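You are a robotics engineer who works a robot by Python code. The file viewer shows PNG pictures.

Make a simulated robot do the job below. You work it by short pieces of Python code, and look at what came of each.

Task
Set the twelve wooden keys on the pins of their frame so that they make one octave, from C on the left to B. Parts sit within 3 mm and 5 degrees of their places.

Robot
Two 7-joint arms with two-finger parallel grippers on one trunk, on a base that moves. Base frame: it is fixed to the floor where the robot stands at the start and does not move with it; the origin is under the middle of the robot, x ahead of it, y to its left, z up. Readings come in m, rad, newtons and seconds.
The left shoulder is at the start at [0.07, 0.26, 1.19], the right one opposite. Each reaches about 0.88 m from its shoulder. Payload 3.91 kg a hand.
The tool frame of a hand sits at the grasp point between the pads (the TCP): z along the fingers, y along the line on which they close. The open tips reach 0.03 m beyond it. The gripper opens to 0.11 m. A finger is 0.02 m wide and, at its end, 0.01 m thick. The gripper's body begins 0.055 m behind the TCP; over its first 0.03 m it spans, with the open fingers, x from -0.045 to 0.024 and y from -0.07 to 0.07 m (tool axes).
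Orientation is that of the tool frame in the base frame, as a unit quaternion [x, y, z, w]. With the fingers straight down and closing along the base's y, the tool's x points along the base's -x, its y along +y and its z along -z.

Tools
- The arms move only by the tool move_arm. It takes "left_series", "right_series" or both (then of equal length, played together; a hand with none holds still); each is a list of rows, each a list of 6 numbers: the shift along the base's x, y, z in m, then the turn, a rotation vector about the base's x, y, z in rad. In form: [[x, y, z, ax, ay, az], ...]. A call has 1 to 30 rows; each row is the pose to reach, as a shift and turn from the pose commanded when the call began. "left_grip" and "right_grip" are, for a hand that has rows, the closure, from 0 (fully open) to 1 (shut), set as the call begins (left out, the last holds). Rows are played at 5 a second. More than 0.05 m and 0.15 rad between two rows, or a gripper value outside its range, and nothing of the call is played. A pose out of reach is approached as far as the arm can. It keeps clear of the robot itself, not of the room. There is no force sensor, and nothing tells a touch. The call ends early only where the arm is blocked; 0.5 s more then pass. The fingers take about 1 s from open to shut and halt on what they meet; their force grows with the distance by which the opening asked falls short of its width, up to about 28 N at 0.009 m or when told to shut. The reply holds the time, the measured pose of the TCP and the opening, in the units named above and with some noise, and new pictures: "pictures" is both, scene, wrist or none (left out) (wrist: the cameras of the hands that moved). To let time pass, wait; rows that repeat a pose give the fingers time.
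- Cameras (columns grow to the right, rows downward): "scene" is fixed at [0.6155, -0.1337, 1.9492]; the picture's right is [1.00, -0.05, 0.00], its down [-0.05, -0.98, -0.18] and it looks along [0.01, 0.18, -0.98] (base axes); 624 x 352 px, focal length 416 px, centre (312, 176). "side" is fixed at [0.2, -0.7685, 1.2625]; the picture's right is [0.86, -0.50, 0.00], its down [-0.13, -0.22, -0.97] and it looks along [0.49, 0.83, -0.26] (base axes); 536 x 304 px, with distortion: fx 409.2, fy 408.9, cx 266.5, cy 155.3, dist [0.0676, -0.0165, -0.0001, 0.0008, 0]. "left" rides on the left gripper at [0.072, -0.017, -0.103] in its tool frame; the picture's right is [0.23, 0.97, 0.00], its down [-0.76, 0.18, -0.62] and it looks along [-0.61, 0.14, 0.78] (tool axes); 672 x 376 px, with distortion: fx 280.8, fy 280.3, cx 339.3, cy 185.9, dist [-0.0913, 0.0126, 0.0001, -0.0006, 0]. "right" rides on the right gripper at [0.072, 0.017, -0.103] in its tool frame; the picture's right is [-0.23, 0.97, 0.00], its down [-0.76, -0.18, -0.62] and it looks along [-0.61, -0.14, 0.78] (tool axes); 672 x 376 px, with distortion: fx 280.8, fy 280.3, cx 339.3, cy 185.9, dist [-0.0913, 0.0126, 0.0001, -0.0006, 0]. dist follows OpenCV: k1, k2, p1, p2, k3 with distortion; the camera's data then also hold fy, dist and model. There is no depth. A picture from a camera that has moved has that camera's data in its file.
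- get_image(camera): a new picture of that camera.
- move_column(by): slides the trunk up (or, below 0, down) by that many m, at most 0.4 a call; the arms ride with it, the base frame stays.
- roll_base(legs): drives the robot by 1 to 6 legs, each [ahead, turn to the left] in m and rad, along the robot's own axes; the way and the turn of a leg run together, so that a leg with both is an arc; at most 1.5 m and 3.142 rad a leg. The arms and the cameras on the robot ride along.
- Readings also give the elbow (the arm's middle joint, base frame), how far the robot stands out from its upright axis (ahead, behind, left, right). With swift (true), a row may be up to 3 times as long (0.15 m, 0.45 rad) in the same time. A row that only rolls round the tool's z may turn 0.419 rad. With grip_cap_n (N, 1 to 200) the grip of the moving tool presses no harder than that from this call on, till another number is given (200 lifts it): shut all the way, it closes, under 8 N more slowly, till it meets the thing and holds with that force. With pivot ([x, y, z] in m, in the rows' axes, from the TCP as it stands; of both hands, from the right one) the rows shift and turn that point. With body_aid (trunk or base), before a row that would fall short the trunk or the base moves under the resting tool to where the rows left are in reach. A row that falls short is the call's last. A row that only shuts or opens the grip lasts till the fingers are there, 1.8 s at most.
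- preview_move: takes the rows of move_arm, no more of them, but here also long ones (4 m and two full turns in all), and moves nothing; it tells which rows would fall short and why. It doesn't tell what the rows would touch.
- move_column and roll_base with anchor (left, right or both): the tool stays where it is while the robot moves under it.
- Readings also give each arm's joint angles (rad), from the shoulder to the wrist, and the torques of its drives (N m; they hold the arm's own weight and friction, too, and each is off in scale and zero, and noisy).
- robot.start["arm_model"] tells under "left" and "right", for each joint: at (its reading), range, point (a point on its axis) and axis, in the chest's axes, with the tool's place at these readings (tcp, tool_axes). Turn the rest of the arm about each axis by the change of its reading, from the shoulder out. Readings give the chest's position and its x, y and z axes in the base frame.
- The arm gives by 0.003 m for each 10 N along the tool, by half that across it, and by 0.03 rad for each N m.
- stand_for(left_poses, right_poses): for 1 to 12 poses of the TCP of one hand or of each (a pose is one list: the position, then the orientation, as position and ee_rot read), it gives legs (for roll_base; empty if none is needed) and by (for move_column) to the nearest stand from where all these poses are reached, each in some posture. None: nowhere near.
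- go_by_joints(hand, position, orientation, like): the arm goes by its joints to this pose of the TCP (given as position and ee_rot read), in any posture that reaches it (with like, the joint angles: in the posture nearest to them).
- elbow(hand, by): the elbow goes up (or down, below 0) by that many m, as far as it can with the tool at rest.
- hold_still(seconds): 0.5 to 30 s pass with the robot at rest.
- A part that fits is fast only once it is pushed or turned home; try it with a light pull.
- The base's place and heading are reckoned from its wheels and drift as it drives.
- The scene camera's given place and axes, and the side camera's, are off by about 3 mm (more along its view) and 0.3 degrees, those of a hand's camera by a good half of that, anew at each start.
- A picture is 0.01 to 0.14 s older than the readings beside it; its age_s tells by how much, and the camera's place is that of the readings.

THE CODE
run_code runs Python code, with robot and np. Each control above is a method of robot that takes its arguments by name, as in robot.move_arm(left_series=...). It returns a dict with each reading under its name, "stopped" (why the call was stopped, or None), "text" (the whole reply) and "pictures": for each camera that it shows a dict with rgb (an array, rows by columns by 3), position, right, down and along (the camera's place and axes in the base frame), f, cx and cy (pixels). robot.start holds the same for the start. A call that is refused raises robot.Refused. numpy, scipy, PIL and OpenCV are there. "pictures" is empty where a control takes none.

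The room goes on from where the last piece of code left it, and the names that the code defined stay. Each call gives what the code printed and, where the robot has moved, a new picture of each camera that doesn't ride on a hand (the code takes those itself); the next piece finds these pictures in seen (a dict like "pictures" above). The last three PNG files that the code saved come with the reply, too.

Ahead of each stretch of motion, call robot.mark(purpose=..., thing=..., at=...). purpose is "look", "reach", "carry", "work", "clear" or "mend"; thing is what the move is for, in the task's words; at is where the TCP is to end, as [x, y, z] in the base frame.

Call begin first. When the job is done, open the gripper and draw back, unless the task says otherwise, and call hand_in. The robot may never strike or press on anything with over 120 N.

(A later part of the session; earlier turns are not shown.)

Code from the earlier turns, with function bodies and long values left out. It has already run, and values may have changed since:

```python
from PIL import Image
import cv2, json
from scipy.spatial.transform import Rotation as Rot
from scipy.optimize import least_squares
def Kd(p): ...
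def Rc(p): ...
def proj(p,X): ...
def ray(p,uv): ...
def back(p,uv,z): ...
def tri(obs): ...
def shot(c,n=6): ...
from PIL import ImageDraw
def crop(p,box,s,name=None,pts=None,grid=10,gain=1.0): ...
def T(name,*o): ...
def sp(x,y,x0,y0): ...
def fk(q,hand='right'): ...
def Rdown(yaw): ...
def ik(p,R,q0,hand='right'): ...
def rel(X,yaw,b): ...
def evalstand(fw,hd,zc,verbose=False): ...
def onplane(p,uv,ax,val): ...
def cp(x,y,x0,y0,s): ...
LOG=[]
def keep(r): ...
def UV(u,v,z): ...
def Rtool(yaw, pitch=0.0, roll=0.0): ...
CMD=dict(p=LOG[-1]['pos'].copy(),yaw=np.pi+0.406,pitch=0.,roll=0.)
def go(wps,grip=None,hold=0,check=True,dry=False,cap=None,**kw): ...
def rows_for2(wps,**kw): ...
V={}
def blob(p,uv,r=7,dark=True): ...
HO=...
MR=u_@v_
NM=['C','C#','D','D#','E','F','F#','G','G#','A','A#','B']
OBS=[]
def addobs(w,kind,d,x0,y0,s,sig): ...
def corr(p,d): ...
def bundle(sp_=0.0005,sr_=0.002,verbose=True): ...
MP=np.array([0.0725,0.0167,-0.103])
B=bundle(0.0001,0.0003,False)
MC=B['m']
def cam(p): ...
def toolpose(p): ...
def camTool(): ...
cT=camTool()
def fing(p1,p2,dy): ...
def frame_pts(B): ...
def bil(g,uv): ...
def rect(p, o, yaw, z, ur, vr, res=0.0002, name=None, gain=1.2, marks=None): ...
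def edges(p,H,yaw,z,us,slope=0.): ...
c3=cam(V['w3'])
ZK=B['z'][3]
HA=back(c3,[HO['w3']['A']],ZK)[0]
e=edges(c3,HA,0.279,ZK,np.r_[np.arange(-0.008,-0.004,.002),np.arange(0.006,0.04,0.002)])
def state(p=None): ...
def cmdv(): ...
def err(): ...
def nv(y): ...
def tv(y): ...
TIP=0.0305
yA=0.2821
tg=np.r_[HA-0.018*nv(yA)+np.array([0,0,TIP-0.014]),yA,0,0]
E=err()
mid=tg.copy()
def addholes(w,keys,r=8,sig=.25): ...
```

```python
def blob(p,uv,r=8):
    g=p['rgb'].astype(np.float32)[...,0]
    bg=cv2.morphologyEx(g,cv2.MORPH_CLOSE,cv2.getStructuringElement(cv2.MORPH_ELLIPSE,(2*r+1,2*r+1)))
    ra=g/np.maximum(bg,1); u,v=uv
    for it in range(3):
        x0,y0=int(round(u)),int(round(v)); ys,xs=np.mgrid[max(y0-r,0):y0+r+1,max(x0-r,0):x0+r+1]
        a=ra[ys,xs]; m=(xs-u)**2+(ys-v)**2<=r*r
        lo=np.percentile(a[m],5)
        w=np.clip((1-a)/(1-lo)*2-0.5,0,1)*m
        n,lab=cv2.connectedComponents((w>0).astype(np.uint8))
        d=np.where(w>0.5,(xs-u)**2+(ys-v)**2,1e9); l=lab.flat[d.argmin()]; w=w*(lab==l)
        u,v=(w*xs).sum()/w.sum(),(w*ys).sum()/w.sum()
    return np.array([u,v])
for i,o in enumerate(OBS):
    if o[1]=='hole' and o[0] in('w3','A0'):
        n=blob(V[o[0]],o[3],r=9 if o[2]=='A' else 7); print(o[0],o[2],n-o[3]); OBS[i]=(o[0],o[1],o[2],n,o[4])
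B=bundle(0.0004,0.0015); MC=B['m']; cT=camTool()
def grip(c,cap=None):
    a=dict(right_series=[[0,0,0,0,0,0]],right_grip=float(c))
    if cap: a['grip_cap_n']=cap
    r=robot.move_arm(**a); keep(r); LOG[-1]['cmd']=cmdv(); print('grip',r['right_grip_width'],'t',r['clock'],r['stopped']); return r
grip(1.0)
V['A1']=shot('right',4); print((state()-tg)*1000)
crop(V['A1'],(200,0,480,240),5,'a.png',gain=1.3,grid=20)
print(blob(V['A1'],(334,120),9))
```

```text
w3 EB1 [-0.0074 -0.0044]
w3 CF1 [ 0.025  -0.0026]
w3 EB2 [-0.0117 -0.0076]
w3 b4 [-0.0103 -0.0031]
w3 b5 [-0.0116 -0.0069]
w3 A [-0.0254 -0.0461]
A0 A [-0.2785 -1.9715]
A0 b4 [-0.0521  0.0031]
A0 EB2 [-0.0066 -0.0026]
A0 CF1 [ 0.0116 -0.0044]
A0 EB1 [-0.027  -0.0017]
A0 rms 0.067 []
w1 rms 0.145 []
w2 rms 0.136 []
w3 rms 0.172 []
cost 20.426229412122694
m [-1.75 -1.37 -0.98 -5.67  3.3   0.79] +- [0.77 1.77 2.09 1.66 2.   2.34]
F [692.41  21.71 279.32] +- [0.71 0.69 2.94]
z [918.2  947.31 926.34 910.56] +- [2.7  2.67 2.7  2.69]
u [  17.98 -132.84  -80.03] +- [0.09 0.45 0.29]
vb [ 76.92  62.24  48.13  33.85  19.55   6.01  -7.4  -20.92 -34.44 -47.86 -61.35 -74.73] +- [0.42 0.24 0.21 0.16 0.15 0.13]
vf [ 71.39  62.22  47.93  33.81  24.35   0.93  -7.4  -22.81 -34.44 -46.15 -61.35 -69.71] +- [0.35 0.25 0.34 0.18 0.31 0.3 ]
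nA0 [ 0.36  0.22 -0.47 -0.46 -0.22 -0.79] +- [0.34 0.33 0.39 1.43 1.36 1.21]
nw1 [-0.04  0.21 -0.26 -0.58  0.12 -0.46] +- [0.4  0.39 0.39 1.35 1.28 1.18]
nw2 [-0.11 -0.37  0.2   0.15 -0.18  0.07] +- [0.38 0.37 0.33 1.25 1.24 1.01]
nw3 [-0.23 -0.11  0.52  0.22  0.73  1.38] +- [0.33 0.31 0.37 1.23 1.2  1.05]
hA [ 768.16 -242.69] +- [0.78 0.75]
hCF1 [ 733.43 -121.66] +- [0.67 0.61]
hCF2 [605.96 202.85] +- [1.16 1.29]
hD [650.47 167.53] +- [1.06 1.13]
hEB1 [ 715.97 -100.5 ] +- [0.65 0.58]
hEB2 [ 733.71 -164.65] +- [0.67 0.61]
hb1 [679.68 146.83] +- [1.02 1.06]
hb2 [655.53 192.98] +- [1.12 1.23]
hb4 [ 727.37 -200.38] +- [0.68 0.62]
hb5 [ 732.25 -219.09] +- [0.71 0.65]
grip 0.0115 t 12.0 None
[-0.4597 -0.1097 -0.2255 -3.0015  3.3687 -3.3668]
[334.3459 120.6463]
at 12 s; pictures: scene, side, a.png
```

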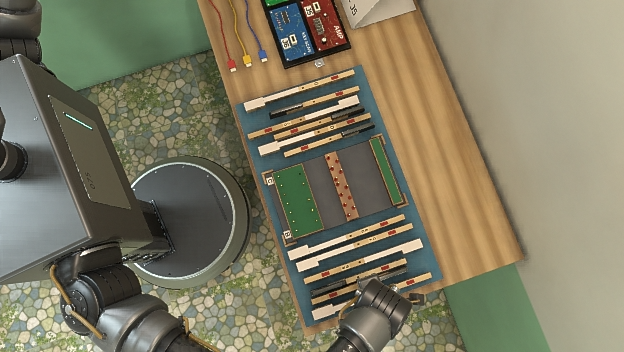

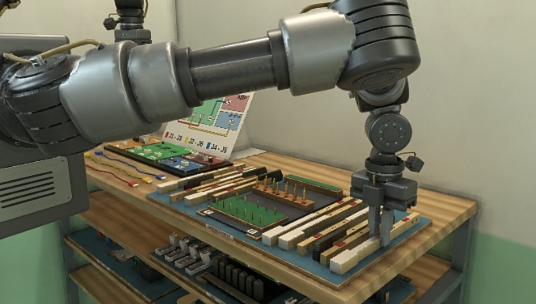

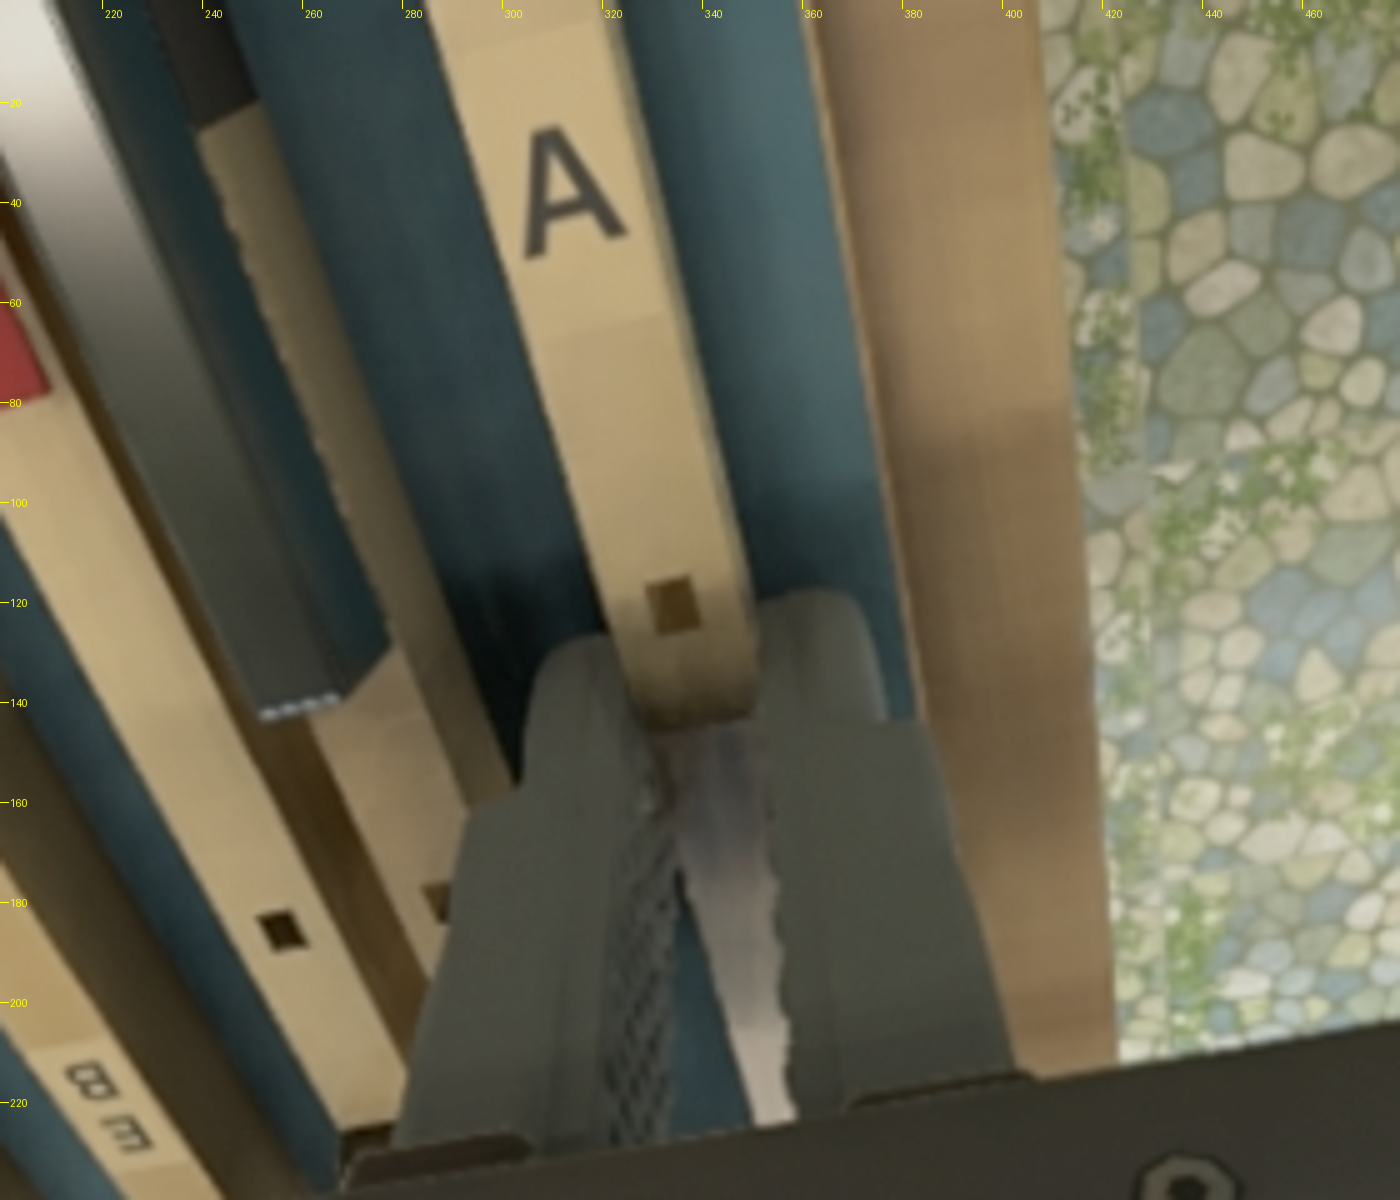

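```python
import time
def pin(k,kind='tip',B_=None):
    P_=B_ or B; i=NM.index(k); bl='#' in k
    if kind=='ftip': u=P_['u'][2 if bl else 1]; v=P_['vf'][i]; z=P_['z'][2]
    else: u=P_['u'][0]*bl; v=P_['vb'][i]; z=P_['z'][0 if kind=='wash' else 1]
    return np.r_[P_['F'][:2],z]+u*nv(P_['F'][2])+v*tv(P_['F'][2])
KH=0.020
def inhand(p,zt,guess):
    c=dict(cT); c['rgb']=p['rgb']
    uv=blob(p,proj(c,[np.r_[guess,0,zt]])[0],10); h=onplane(c,[uv],2,zt)[0]
    e=edges(c,h,0,zt,np.arange(0.006,0.056-h[0],0.002))
    return h,e,uv
zt=state(V['A1'])[2]-B['z'][3]; h,e,uv=inhand(V['A1'],zt,0.018); print(zt,h,{k:e[k] for k in e if k!='raw'})
zt=0.0165
def target(slot,h,dz,pitch=0.,dyaw=0.):
    # tool pose with the hole's lower mouth dz above the pin's tip
    y=B['F'][2]+dyaw; R=Rtool(y,pitch); hb=h+np.array([0,0,KH])
    return np.r_[pin(slot)+np.array([0,0,dz])-R@hb,y,pitch,0]
tg=target('A',h,0.005); E=np.array([.0015,.0032,.0005,0,0,0])
s=cmdv(); up=s.copy(); up[2]+=0.04; top=tg-E; top[2]+=0.018; mid=(s+top)/2; mid[2]=top[2]-0.004
robot.mark(purpose='carry',thing='key A',at=target('A',h,-0.029)[:3].tolist())
r=go([up,mid,top,tg-E],vmax=0.03)
for i in range(4):
    print((state()-tg)*1000); time.sleep(0.4)
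V['A2']=shot('right',6); print((state()-tg)*1000)
c=cam(V['A2'])
crop(V['A2'],(0,0,672,260),3,'a.png',gain=1.3,grid=20,pts=proj(c,[pin(k,t) for k in NM for t in('tip','wash','ftip')]))
print(inhand(V['A2'],zt,0.018)[::2],uv)
```

```text
0.01694175557891442 [0.0187 0.0004 0.0169] {'dyaw': np.float64(-0.002138776483045029), 'off': np.float64(0.000524055932106348), 'width': np.float64(0.013429470821009907), 'rms': np.float64(3.857458817146891e-05), 'n': 16}
rows 11 t 14.7 stopped None pos [ 0.6869 -0.032   0.9882] cmd [ 0.6861 -0.0323  0.9887  0.2793  0.      0.    ] w 0.0115 q [ 1.993  0.592 -2.077  1.744 -1.257  0.295 -0.332] chest 1.19
[-0.5415 -1.306  -1.1806 -0.542   2.8142 -1.6556]
[-0.5415 -1.306  -1.1806 -0.542   2.8142 -1.6556]
[-0.5415 -1.306  -1.1806 -0.542   2.8142 -1.6556]
[-0.5415 -1.306  -1.1806 -0.542   2.8142 -1.6556]
[-0.5415 -1.306  -1.1806 -0.542   2.8142 -1.6556]
(array([0.0188, 0.0004, 0.0165]), array([334.3343, 120.7044])) [334.3274 120.6372]
at 15 s; pictures: scene, side
```

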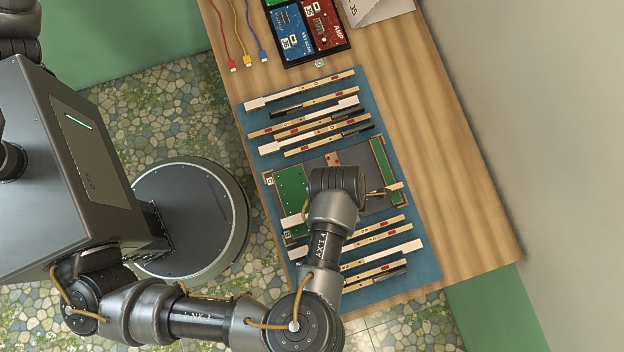

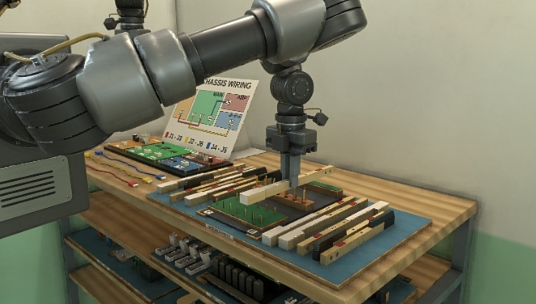

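```python
pts=proj(c,[pin(k,t) for k in NM for t in('tip','wash','ftip')])
crop(V['A2'],(60,20,290,200),8,'a.png',gain=1.3,grid=10,pts=pts)
crop(V['A2'],(260,0,460,200),8,'b.png',gain=1.3,grid=10,pts=pts)
crop(V['A2'],(0,0,672,376),2,'c.png',gain=1.3,grid=50)
```

```text
at 15 s; pictures: a.png, b.png, c.png
```

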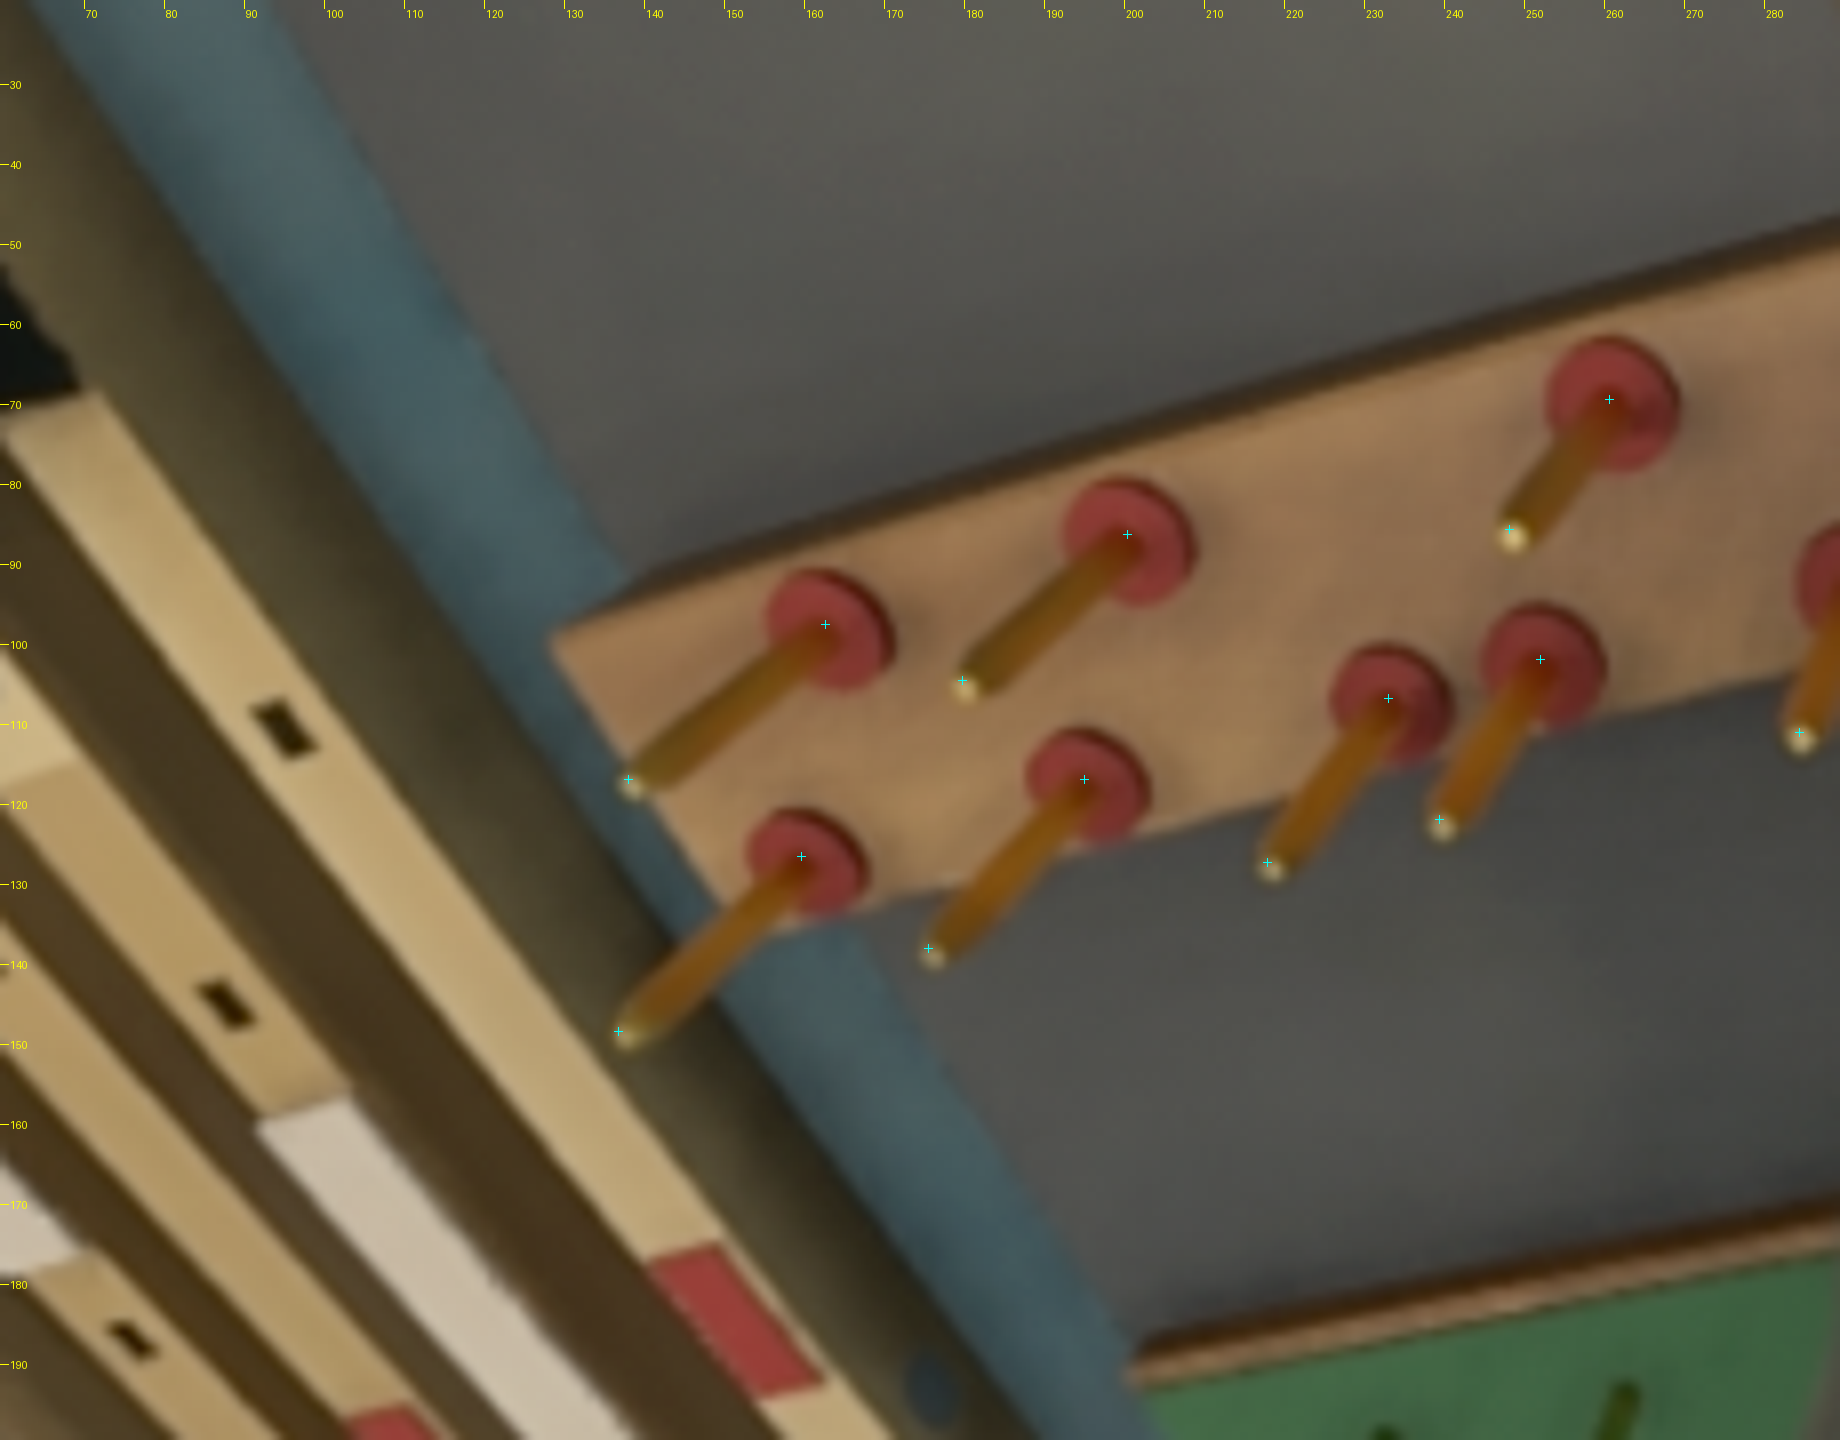

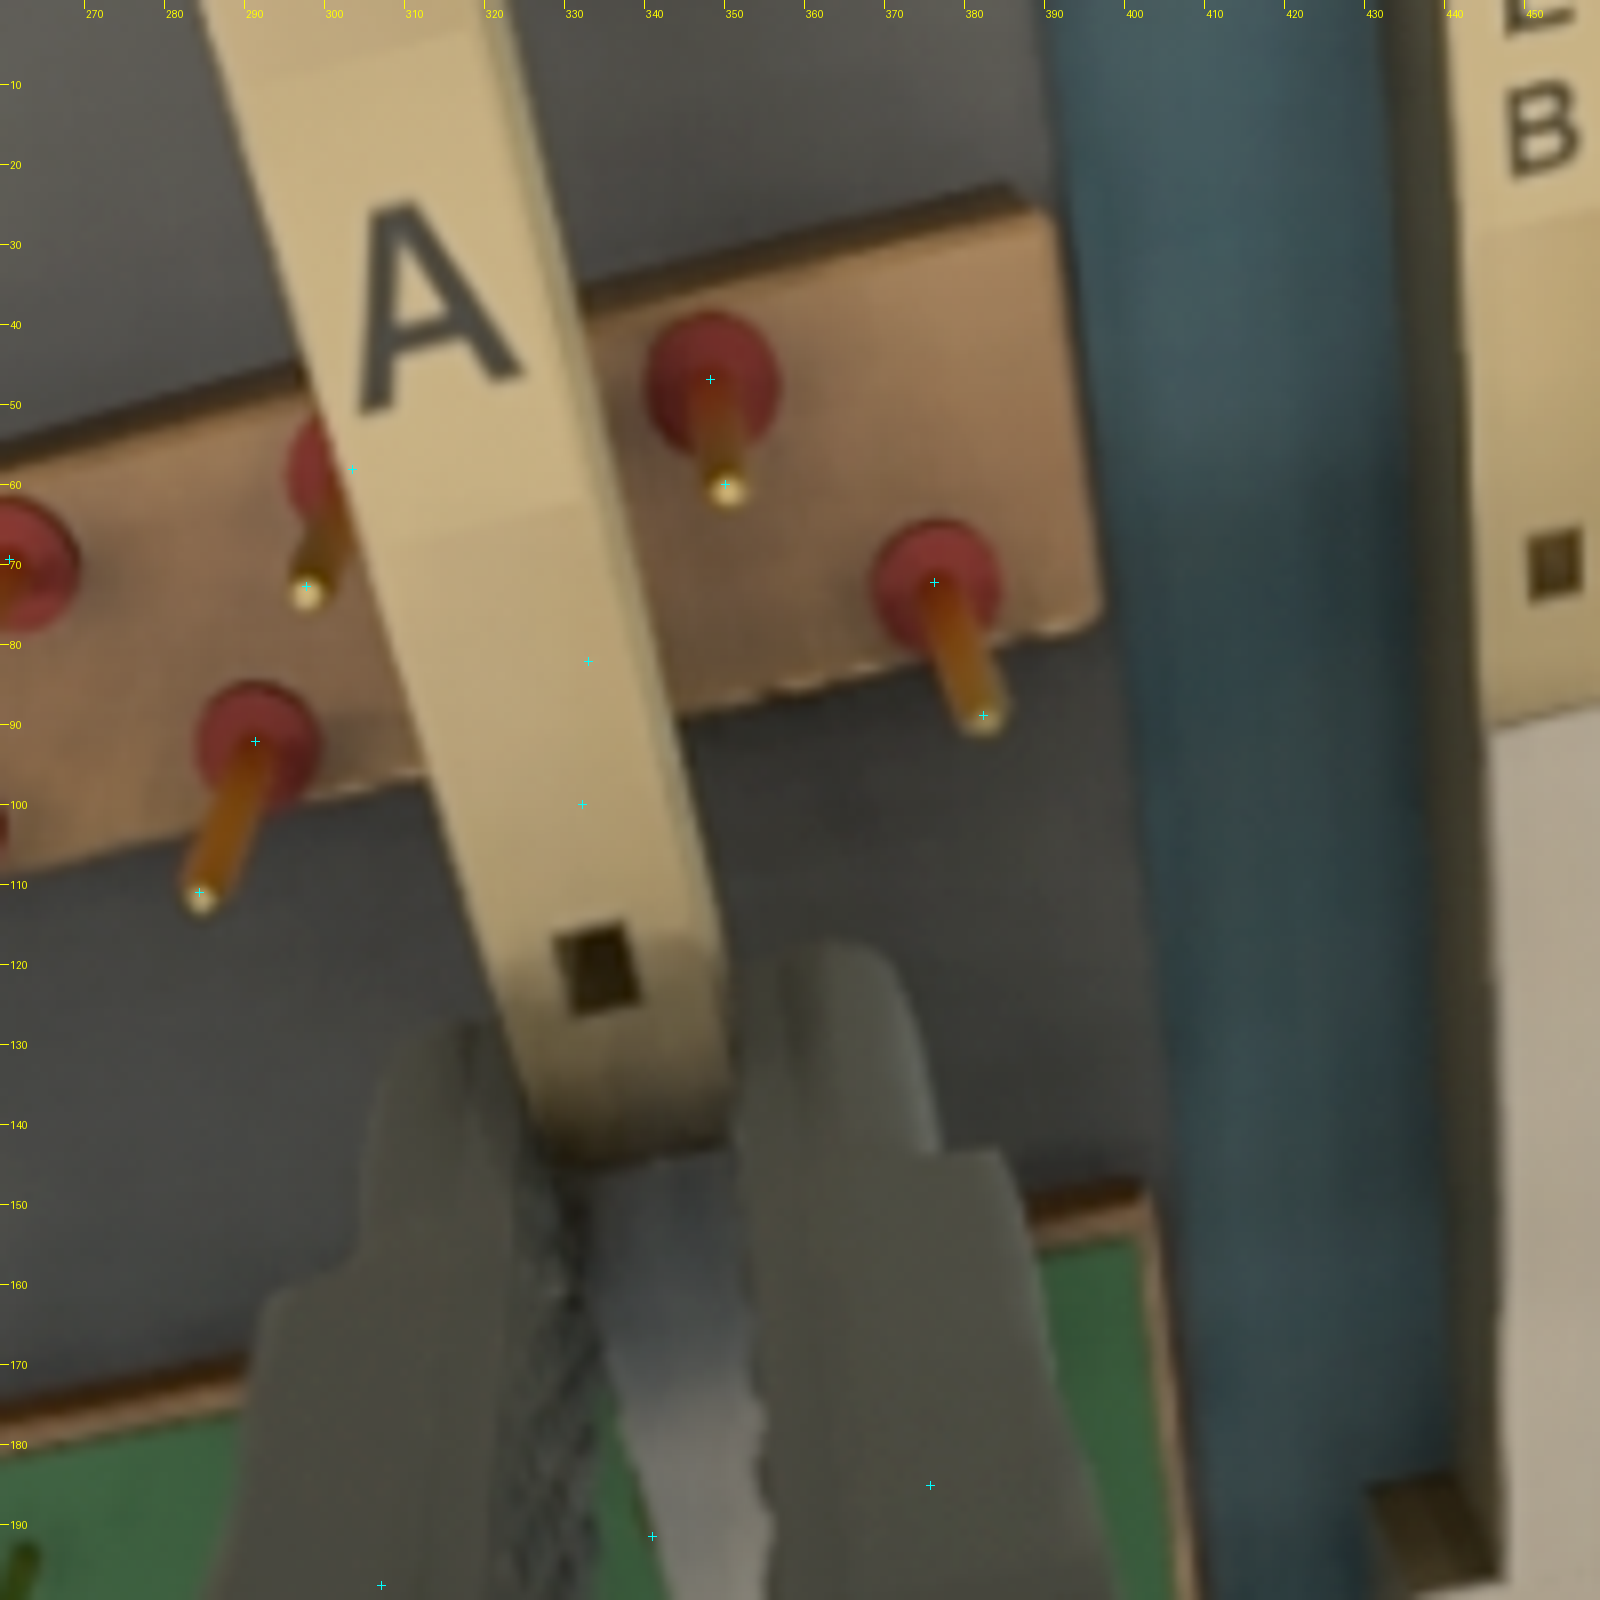

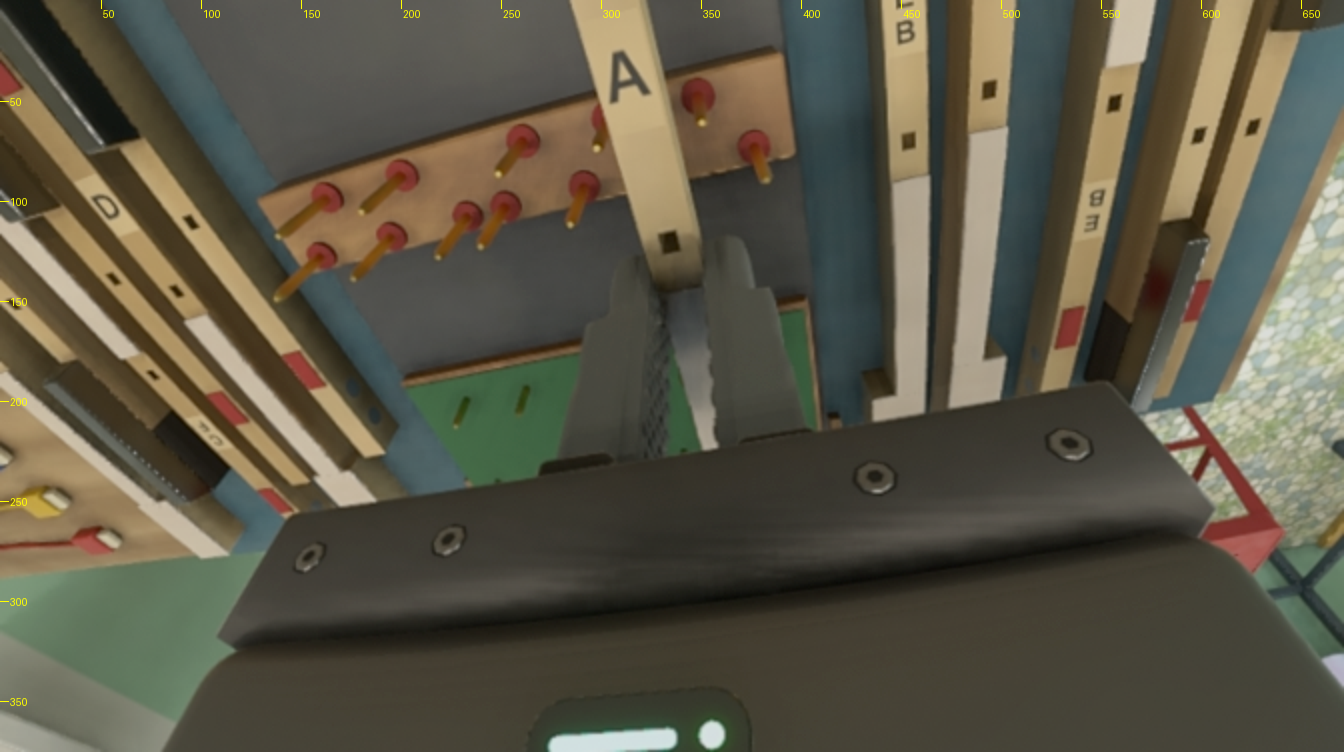

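```python
def spot(p,uv,r=3):
    a=p['rgb'].astype(np.float32); g=0.5*a[...,1]+0.5*a[...,2]
    th=g-cv2.morphologyEx(g,cv2.MORPH_OPEN,cv2.getStructuringElement(cv2.MORPH_ELLIPSE,(7,7)))
    x0,y0=int(round(uv[0])),int(round(uv[1]))
    if not(6<x0<665 and 6<y0<369): return None,0
    sub=th[y0-r:y0+r+1,x0-r:x0+r+1]; j,i=np.unravel_index(sub.argmax(),sub.shape); x1,y1=x0-r+i,y0-r+j
    ys,xs=np.mgrid[y1-3:y1+4,x1-3:x1+4]; w=np.clip(th[ys,xs]-0.45*th[y1,x1],0,None)*((xs-x1)**2+(ys-y1)**2<=7)
    if w.sum()<=0: return None,0
    return np.array([(w*xs).sum(),(w*ys).sum()])/w.sum(),th[y1,x1]
addobs('A2','tip',{'C':(625,1037),'C#':(633,786),'D':(933,956),'D#':(966,688),'E':(1272,868),'F':(1442,827),'F#':(1512,537)},60,20,8,.25)
addobs('A2','tip',{'G':(201,899),'G#':(306,594),'A#':(728,491),'B':(984,720)},260,0,8,.25)
addobs('A2','wash',{'C':(806,864),'C#':(829,630),'D':(1087,785),'D#':(1128,542),'E':(1390,705),'F':(1542,666),'F#':(1611,404)},60,20,8,.3)
addobs('A2','wash',{'G':(258,749),'A#':(712,386),'B':(936,587)},260,0,8,.3)
for o in OBS:
    if o[0]=='A2' and o[1]=='tip':
        s_,a_=spot(V['A2'],o[3]); print(o[2],s_-o[3],a_)
addholes('A2',['EB1','CF1','EB2','b4','b5','b1','D','b2','CF2'],r=7)
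B=bundle(0.0004,0.0015); MC=B['m']; cT=camTool()
def report(pc,slot,h,e):
    # pc: nominal-mount camera pose after fit
    pos,Rt=toolpose(pc); kx=Rt@np.array([np.cos(e),np.sin(e),0]); y=B['F'][2]
    hb=pos+Rt@(h+np.array([0,0,KH])); d=hb-pin(slot)
    dy=np.arctan2(kx[1],kx[0])-y; dy=(dy+np.pi)%(2*np.pi)-np.pi
    out=np.array([d@nv(y),d@tv(y),d[2],dy,np.arcsin(kx[2]),(Rt[:,2]@tv(y))]); return out
h,e,uv=inhand(V['A2'],zt,0.018); print(h,e)
print(report(corr(V['A2'],B['nA2']),'A',h,e['dyaw'])*1000, report(V['A2'],'A',h,e['dyaw'])*1000)
```

```text
C [ 0.0397 -0.043 ] 52.5
C# [-0.1165  0.07  ] 57.5
D [0.0001 0.2396] 37.0
D# [-0.0239 -0.0248] 39.5
E [0.0902 0.383 ] 46.5
F [0.0051 0.0621] 54.0
F# [ 0.1    -0.0548] 66.0
G [0.0214 0.0626] 75.0
G# [0.113 0.061] 72.5
A# [0.0442 0.1222] 73.0
B [0.334 0.164] 50.0
EB1 [453.832   69.6134] [0.0914 0.5028]
CF1 [494.3322  44.0617] [-0.1689  0.3444]
EB2 [556.7739  51.1044] [-0.0272  0.1766]
b4 [598.8915  67.2285] [0.0996 0.0361]
b5 [625.899   63.1381] [0.0728 0.0174]
b1 [ 94.5854 110.0572] [0.4801 0.6483]
D [ 87.3131 144.4233] [0.5442 0.7205]
b2 [ 55.6734 138.323 ] [0.681  0.6613]
CF2 [ 75.5524 186.6792] [0.5476 0.3775]
A0 rms 0.079 []
A2 rms 0.083 []
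w1 rms 0.15 []
w2 rms 0.14 []
w3 rms 0.168 []
cost 24.498030471572875
m [-2.01 -1.46 -1.03 -5.77  3.72  0.14] +- [0.59 1.71 2.08 1.44 1.58 1.84]
F [692.19  21.85 280.54] +- [0.54 0.53 2.25]
z [918.28 947.33 926.37 910.55] +- [2.66 2.65 2.67 2.65]
u [  17.99 -132.8   -80.  ] +- [0.07 0.36 0.23]
vb [ 76.78  62.24  48.14  33.89  19.54   6.02  -7.38 -20.9  -34.38 -47.84 -61.38 -74.72] +- [0.27 0.19 0.16 0.12 0.1  0.09]
vf [ 71.41  62.22  47.95  33.84  24.37   0.95  -7.38 -22.78 -34.39 -46.12 -61.37 -69.67] +- [0.31 0.2  0.32 0.15 0.3  0.29]
nA0 [ 0.35  0.21 -0.46 -0.43 -0.15 -1.07] +- [0.34 0.32 0.37 1.42 1.34 1.2 ]
nA2 [ 0.01 -0.12 -0.08 -0.19 -0.65  0.93] +- [0.32 0.3  0.28 1.2  0.99 0.85]
nw1 [-0.04  0.21 -0.27 -0.56  0.33 -0.66] +- [0.4  0.38 0.37 1.3  1.26 1.13]
nw2 [-0.11 -0.21  0.29  0.19  0.13 -0.15] +- [0.28 0.28 0.26 1.14 1.01 0.88]
nw3 [-0.23 -0.12  0.53  0.32  0.83  0.98] +- [0.33 0.31 0.36 1.22 1.18 0.95]
hA [ 768.26 -242.45] +- [0.65 0.63]
hCF1 [ 733.37 -121.42] +- [0.55 0.51]
hCF2 [605.67 202.91] +- [0.87 0.96]
hD [650.08 167.69] +- [0.78 0.84]
hEB1 [ 715.88 -100.32] +- [0.53 0.48]
hEB2 [ 733.72 -164.44] +- [0.56 0.52]
hb1 [679.38 146.99] +- [0.75 0.78]
hb2 [655.16 193.07] +- [0.82 0.91]
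hb4 [ 727.44 -200.19] +- [0.58 0.53]
hb5 [ 732.34 -218.89] +- [0.6  0.56]
[0.019  0.0002 0.0165] {'dyaw': np.float64(0.0006069318538551853), 'off': np.float64(0.0005451590627483515), 'width': np.float64(0.013535797955342013), 'rms': np.float64(1.5082788870149392e-05), 'n': 16, 'raw': array([[ 0.006 , -0.0063,  0.0074],
       [ 0.008 , -0.0063,  0.0074],
       [ 0.01  , -0.0062,  0.0074],
       [ 0.012 , -0.0062,  0.0074],
       [ 0.014 , -0.0062,  0.0073],
       [ 0.016 , -0.0062,  0.0073],
       [ 0.018 , -0.0062,  0.0073],
       [ 0.02  , -0.0062,  0.0073],
       [ 0.022 , -0.0062,  0.0073],
       [ 0.024 , -0.0062,  0.0072],
       [ 0.026 , -0.0062,  0.0073],
       [ 0.028 , -0.0062,  0.0073],
       [ 0.03  , -0.0062,  0.0074],
       [ 0.032 , -0.0062,  0.0073],
       [ 0.034 , -0.0062,  0.0074],
       [ 0.036 , -0.0062,  0.0074]])}
[-0.2033 -1.2308  4.2928 -3.5075  2.6185 -1.6896] [-0.3383 -1.2429  4.2941 -2.3702  2.8152 -1.6605]
at 15 s; pictures: none, as the robot has not moved
```

```python
def locate(p,skip=(),minc=18,verbose=True,extra=None):
    d=np.zeros(6); prior=np.r_[[.0005]*3,[.002]*3]
    c=cam(p); obs=[]
    for k in NM:
        if k in skip: continue
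        uv=proj(c,[pin(k)])[0]; s_,a_=spot(p,uv)
        if s_ is not None and a_>minc and np.linalg.norm(s_-uv)<3.5: obs.append((k,pin(k),s_,.2))
    for k in (extra or []):
        X=np.r_[B['h'+k],B['z'][3]]; uv=proj(c,[X])[0]
        if 12<uv[0]<660 and 12<uv[1]<200: obs.append(('h'+k,X,blob(p,uv,7),.3))
    X=np.array([o[1] for o in obs]);U=np.array([o[2] for o in obs]);sg=np.array([o[3] for o in obs])[:,None]
    f=lambda d: np.r_[((proj(cam(corr(p,d)),X)-U)/sg).ravel(),d/prior]
    r=least_squares(f,d,x_scale=1e-3,loss='cauchy',f_scale=2); q=corr(p,r.x)
    if verbose: print('fit',np.round(r.x*1000,2),{o[0]:round(float(x),2) for o,x in zip(obs,np.linalg.norm(proj(cam(q),X)-U,axis=1))})
    q['obs']=obs
    return q
def shifted(rep,dz,pitch=0.,gain=(1,1,1,1,1,1)):
    # commanded pose that nulls rep and leaves the hole's mouth dz above the tip
    s=cmdv(); y=B['F'][2]; R0=Rtool(*s[3:]); hb=HAND+np.array([0,0,KH]); P_=s[:3]+R0@hb
    P_=P_-gain[0]*rep[0]*nv(y)-gain[1]*rep[1]*tv(y)+np.array([0,0,dz-rep[2]])
    s[3]-=gain[3]*rep[3]; s[4]+=pitch-gain[4]*rep[4]; s[5]-=gain[5]*rep[5]
    s[:3]=P_-Rtool(*s[3:])@hb
    return s
HAND=h
rep=report(corr(V['A2'],B['nA2']),'A',h,0.0)
s=shifted(rep,0.002,gain=(1,1,1,1,.5,.5)); print((s-cmdv())*1000)
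r=go([s],hold=1)
V['A3']=shot('right',6)
q=locate(V['A3'],skip=['A'],extra=['EB1','CF1','EB2','b1','D'])
print(report(q,'A',h,0)*1000, report(V['A3'],'A',h,0)*1000)
```

```text
[-0.0763  1.1696 -2.2678  2.9006 -1.3088  0.8448]
rows 2 t 15.5 stopped None pos [ 0.6853 -0.0294  0.9856] cmd [ 0.686  -0.0311  0.9865  0.2822 -0.0013  0.0008] w 0.0115 q [ 1.99   0.586 -2.075  1.747 -1.255  0.291 -0.325] chest 1.1915
fit [ 0.43  0.26 -0.19 -0.59  0.41  0.28] {'C': 0.21, 'C#': 0.07, 'D': 0.23, 'D#': 0.19, 'E': 0.18, 'F': 0.08, 'F#': 0.22, 'G': 0.05, 'G#': 0.23, 'A#': 0.03, 'B': 0.43, 'hEB1': 0.29, 'hCF1': 0.09, 'hEB2': 0.06, 'hb1': 0.17, 'hD': 0.14}
[-0.7331  2.0543  3.0733 -1.7163  2.7081 -3.8852] [-0.4554  2.5055  2.7332 -1.7478  3.3911 -3.5391]
at 15 s; pictures: scene, side
```

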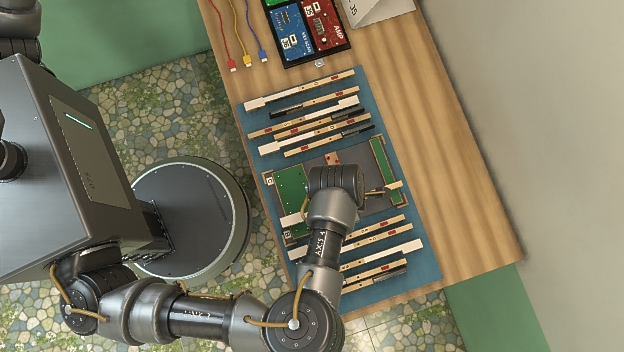

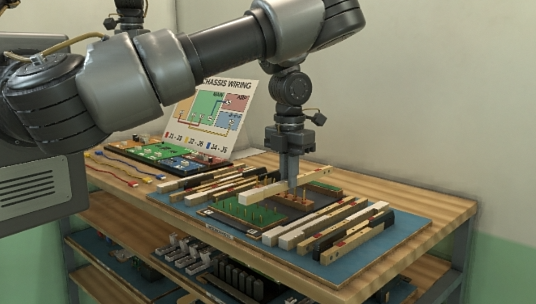

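```python
def meas(slot,name=None,extra=(),skip=(),ek=0.,n=4,verbose=False):
    p=shot('right',n)
    if name: V[name]=p
    q=locate(p,skip=[slot]+list(skip),extra=list(extra),verbose=verbose)
    rep=report(q,slot,HAND,ek); print('rep',np.round(rep*1000,2),'raw',np.round(report(p,slot,HAND,ek)*1000,2),'n',len(q['obs']),'err',np.round((state(q)-cmdv())*1000,2))
    return rep
EX=['EB1','CF1','EB2','b1','D']
meas('A',extra=EX)
r=robot.hold_still(seconds=0.5); keep(r); print(r['clock'],LOG[-1]['q'],r['chest position'])
rep=meas('A',extra=EX)
```

```text
rep [-0.73  2.05  3.07 -1.73  2.64 -3.88] raw [-0.46  2.51  2.73 -1.75  3.39 -3.54] n 16 err [-0.27  3.86  0.37 -3.41  3.94 -4.72]
16.0 [ 1.99   0.588 -2.075  1.747 -1.255  0.291 -0.325] [0.0778, 0.0154, 1.1915]
rep [-0.81  1.88  3.01 -1.99  2.38 -3.39] raw [-0.5   2.28  2.66 -2.05  2.98 -3.02] n 16 err [-0.28  3.67  0.31 -3.67  3.69 -4.23]
at 16 s; pictures: scene, side
```

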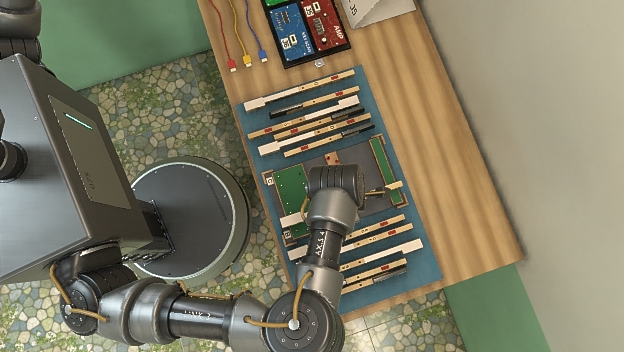

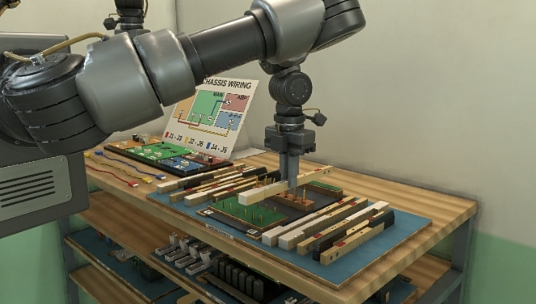

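```python
s=shifted(rep,0.0025,gain=(1,1,1,1,.5,.5)); print((s-cmdv())*1000)
r=go([s],hold=2)
rep=meas('A',extra=EX)
```

```text
[ 1.3634 -1.667  -0.4868  1.9899 -1.19    1.6949]
rows 3 t 16.6 stopped None pos [ 0.6868 -0.0312  0.9871] cmd [ 0.6874 -0.0328  0.986   0.2842 -0.0025  0.0025] w 0.0115 q [ 1.988  0.588 -2.079  1.731 -1.257  0.304 -0.349] chest 1.1915
rep [ 0.64  0.09  2.43  6.25 -6.7  -0.22] raw [ 0.14 -0.13  2.14  7.39 -7.02 -0.97] n 16 err [ 0.63  3.84  0.39  2.58 -4.2  -2.72]
at 17 s; pictures: scene, side
```

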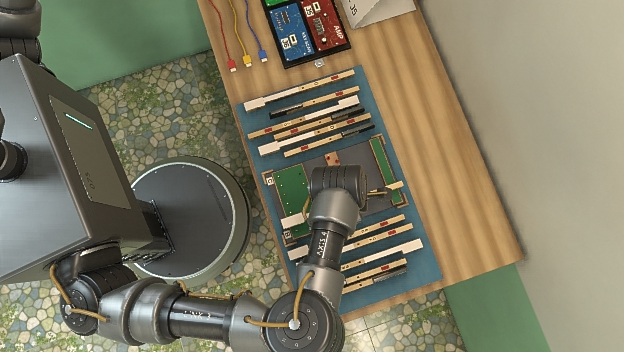

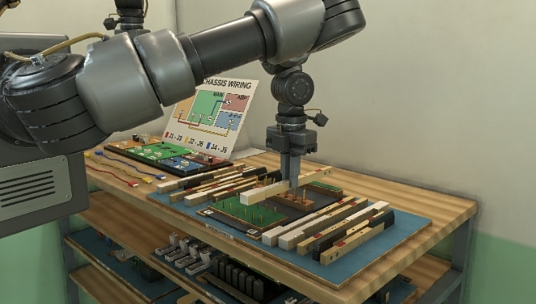

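```python
s=shifted(rep,-0.005,gain=(.6,1,1,.5,0,0)); print((s-cmdv())*1000)
r=go([s],vmax=0.003,hold=1)
rep=meas('A','A4',extra=EX)
print(inhand(V['A4'],zt,0.018)[::2],uv, LOG[-1]['tq'],LOG[-2]['tq'])
```

```text
[-0.3582 -0.1347 -7.4289 -3.127   0.      0.    ]
rows 5 t 18.1 stopped None pos [ 0.6868 -0.0304  0.9796] cmd [ 0.687  -0.0329  0.9786  0.2811 -0.0025  0.0025] w 0.0115 q [ 1.972  0.588 -2.079  1.731 -1.248  0.291 -0.349] chest 1.1915
rep [ 0.43 -0.09 -4.56  6.82 -7.29 -0.08] raw [ 0.82 -0.18 -3.41  8.   -7.98 -0.85] n 16 err [ 0.87  3.74  0.84  6.27 -4.79 -2.57]
(array([0.019 , 0.0002, 0.0165]), array([334.3049, 120.745 ])) [334.3343 120.7044] [19.48 -2.8   5.82 -2.18 -0.18  0.15 -0.06] [19.48 -2.88  5.78 -1.76 -0.17  0.01  0.04]
at 18 s; pictures: scene, side
```

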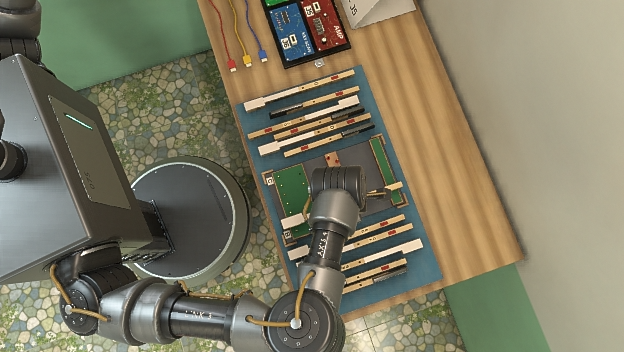

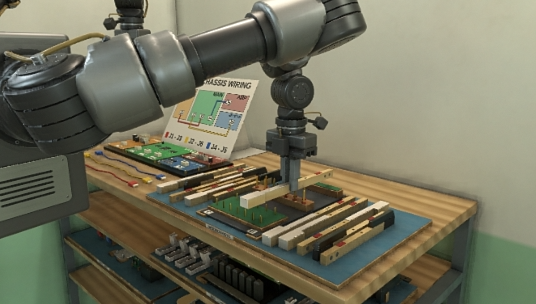

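```python
s=shifted(rep,-0.018,gain=(.5,1,1,.55,.6,0)); print((s-cmdv())*1000)
r=go([s],vmax=0.005,hold=1)
rep=meas('A','A5',extra=EX)
print(inhand(V['A5'],zt,0.018)[::2],uv, LOG[-1]['tq'])
```

```text
[ -0.4062   0.0508 -13.5192  -3.7484   4.3758   0.    ]
rows 5 t 19.3 stopped None pos [ 0.6861 -0.0309  0.9653] cmd [ 0.6866 -0.0329  0.965   0.2773  0.0019  0.0025] w 0.0115 q [ 1.948  0.59  -2.08   1.74  -1.234  0.257 -0.328] chest 1.1915
rep [ -0.35   0.32 -17.69  -2.21   1.86  -3.49] raw [ -0.81   0.6  -17.08  -2.15   1.78  -3.51] n 15 err [-0.    4.06  1.06  1.   -0.01 -6.03]
(array([0.0187, 0.    , 0.0165]), array([334.0774, 121.4033])) [334.3343 120.7044] [19.39 -2.44  6.22 -1.53 -0.09 -0.03  0.01]
at 19 s; pictures: scene, side
```

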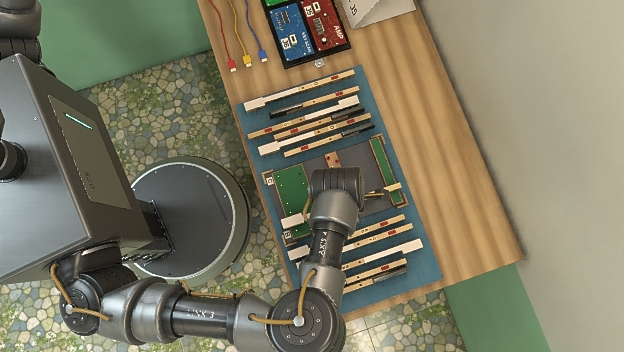

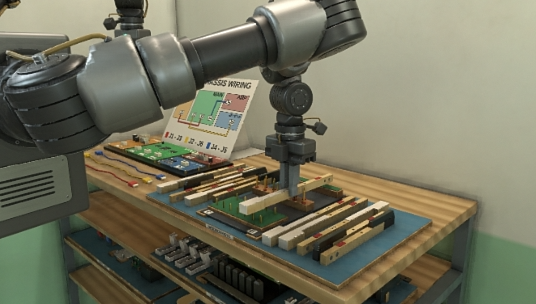

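```python
s=shifted(rep,-0.0285,gain=(.5,.8,1,0,0,0)); print((s-cmdv())*1000)
r=go([s],vmax=0.004,hold=1)
rep=meas('A','A6',extra=EX); print(LOG[-1]['tq'])
crop(V['A6'],(200,0,480,240),5,'a.png',gain=1.3,grid=20)
sd_=shot('side',6); crop(sd_,(200,140,360,250),9,'b.png',gain=1.2)
```

```text
[  0.2417  -0.1989 -10.8136   0.       0.       0.    ]
rows 5 t 20.4 stopped None pos [ 0.6875 -0.0321  0.9548] cmd [ 0.6868 -0.0331  0.9542  0.2773  0.0019  0.0025] w 0.0115 q [ 1.927  0.593 -2.084  1.738 -1.22   0.236 -0.332] chest 1.1916
rep [ -0.06  -0.72 -28.33  -1.89   3.61  -1.95] raw [ -0.16  -1.59 -27.33  -1.5    3.32  -1.59] n 15 err [ 0.28  3.25  1.2   1.31  1.73 -4.48]
[18.83 -2.19  5.83 -2.13 -0.23  0.2  -0.08]
at 20 s; pictures: scene, side, a.png, b.png
```

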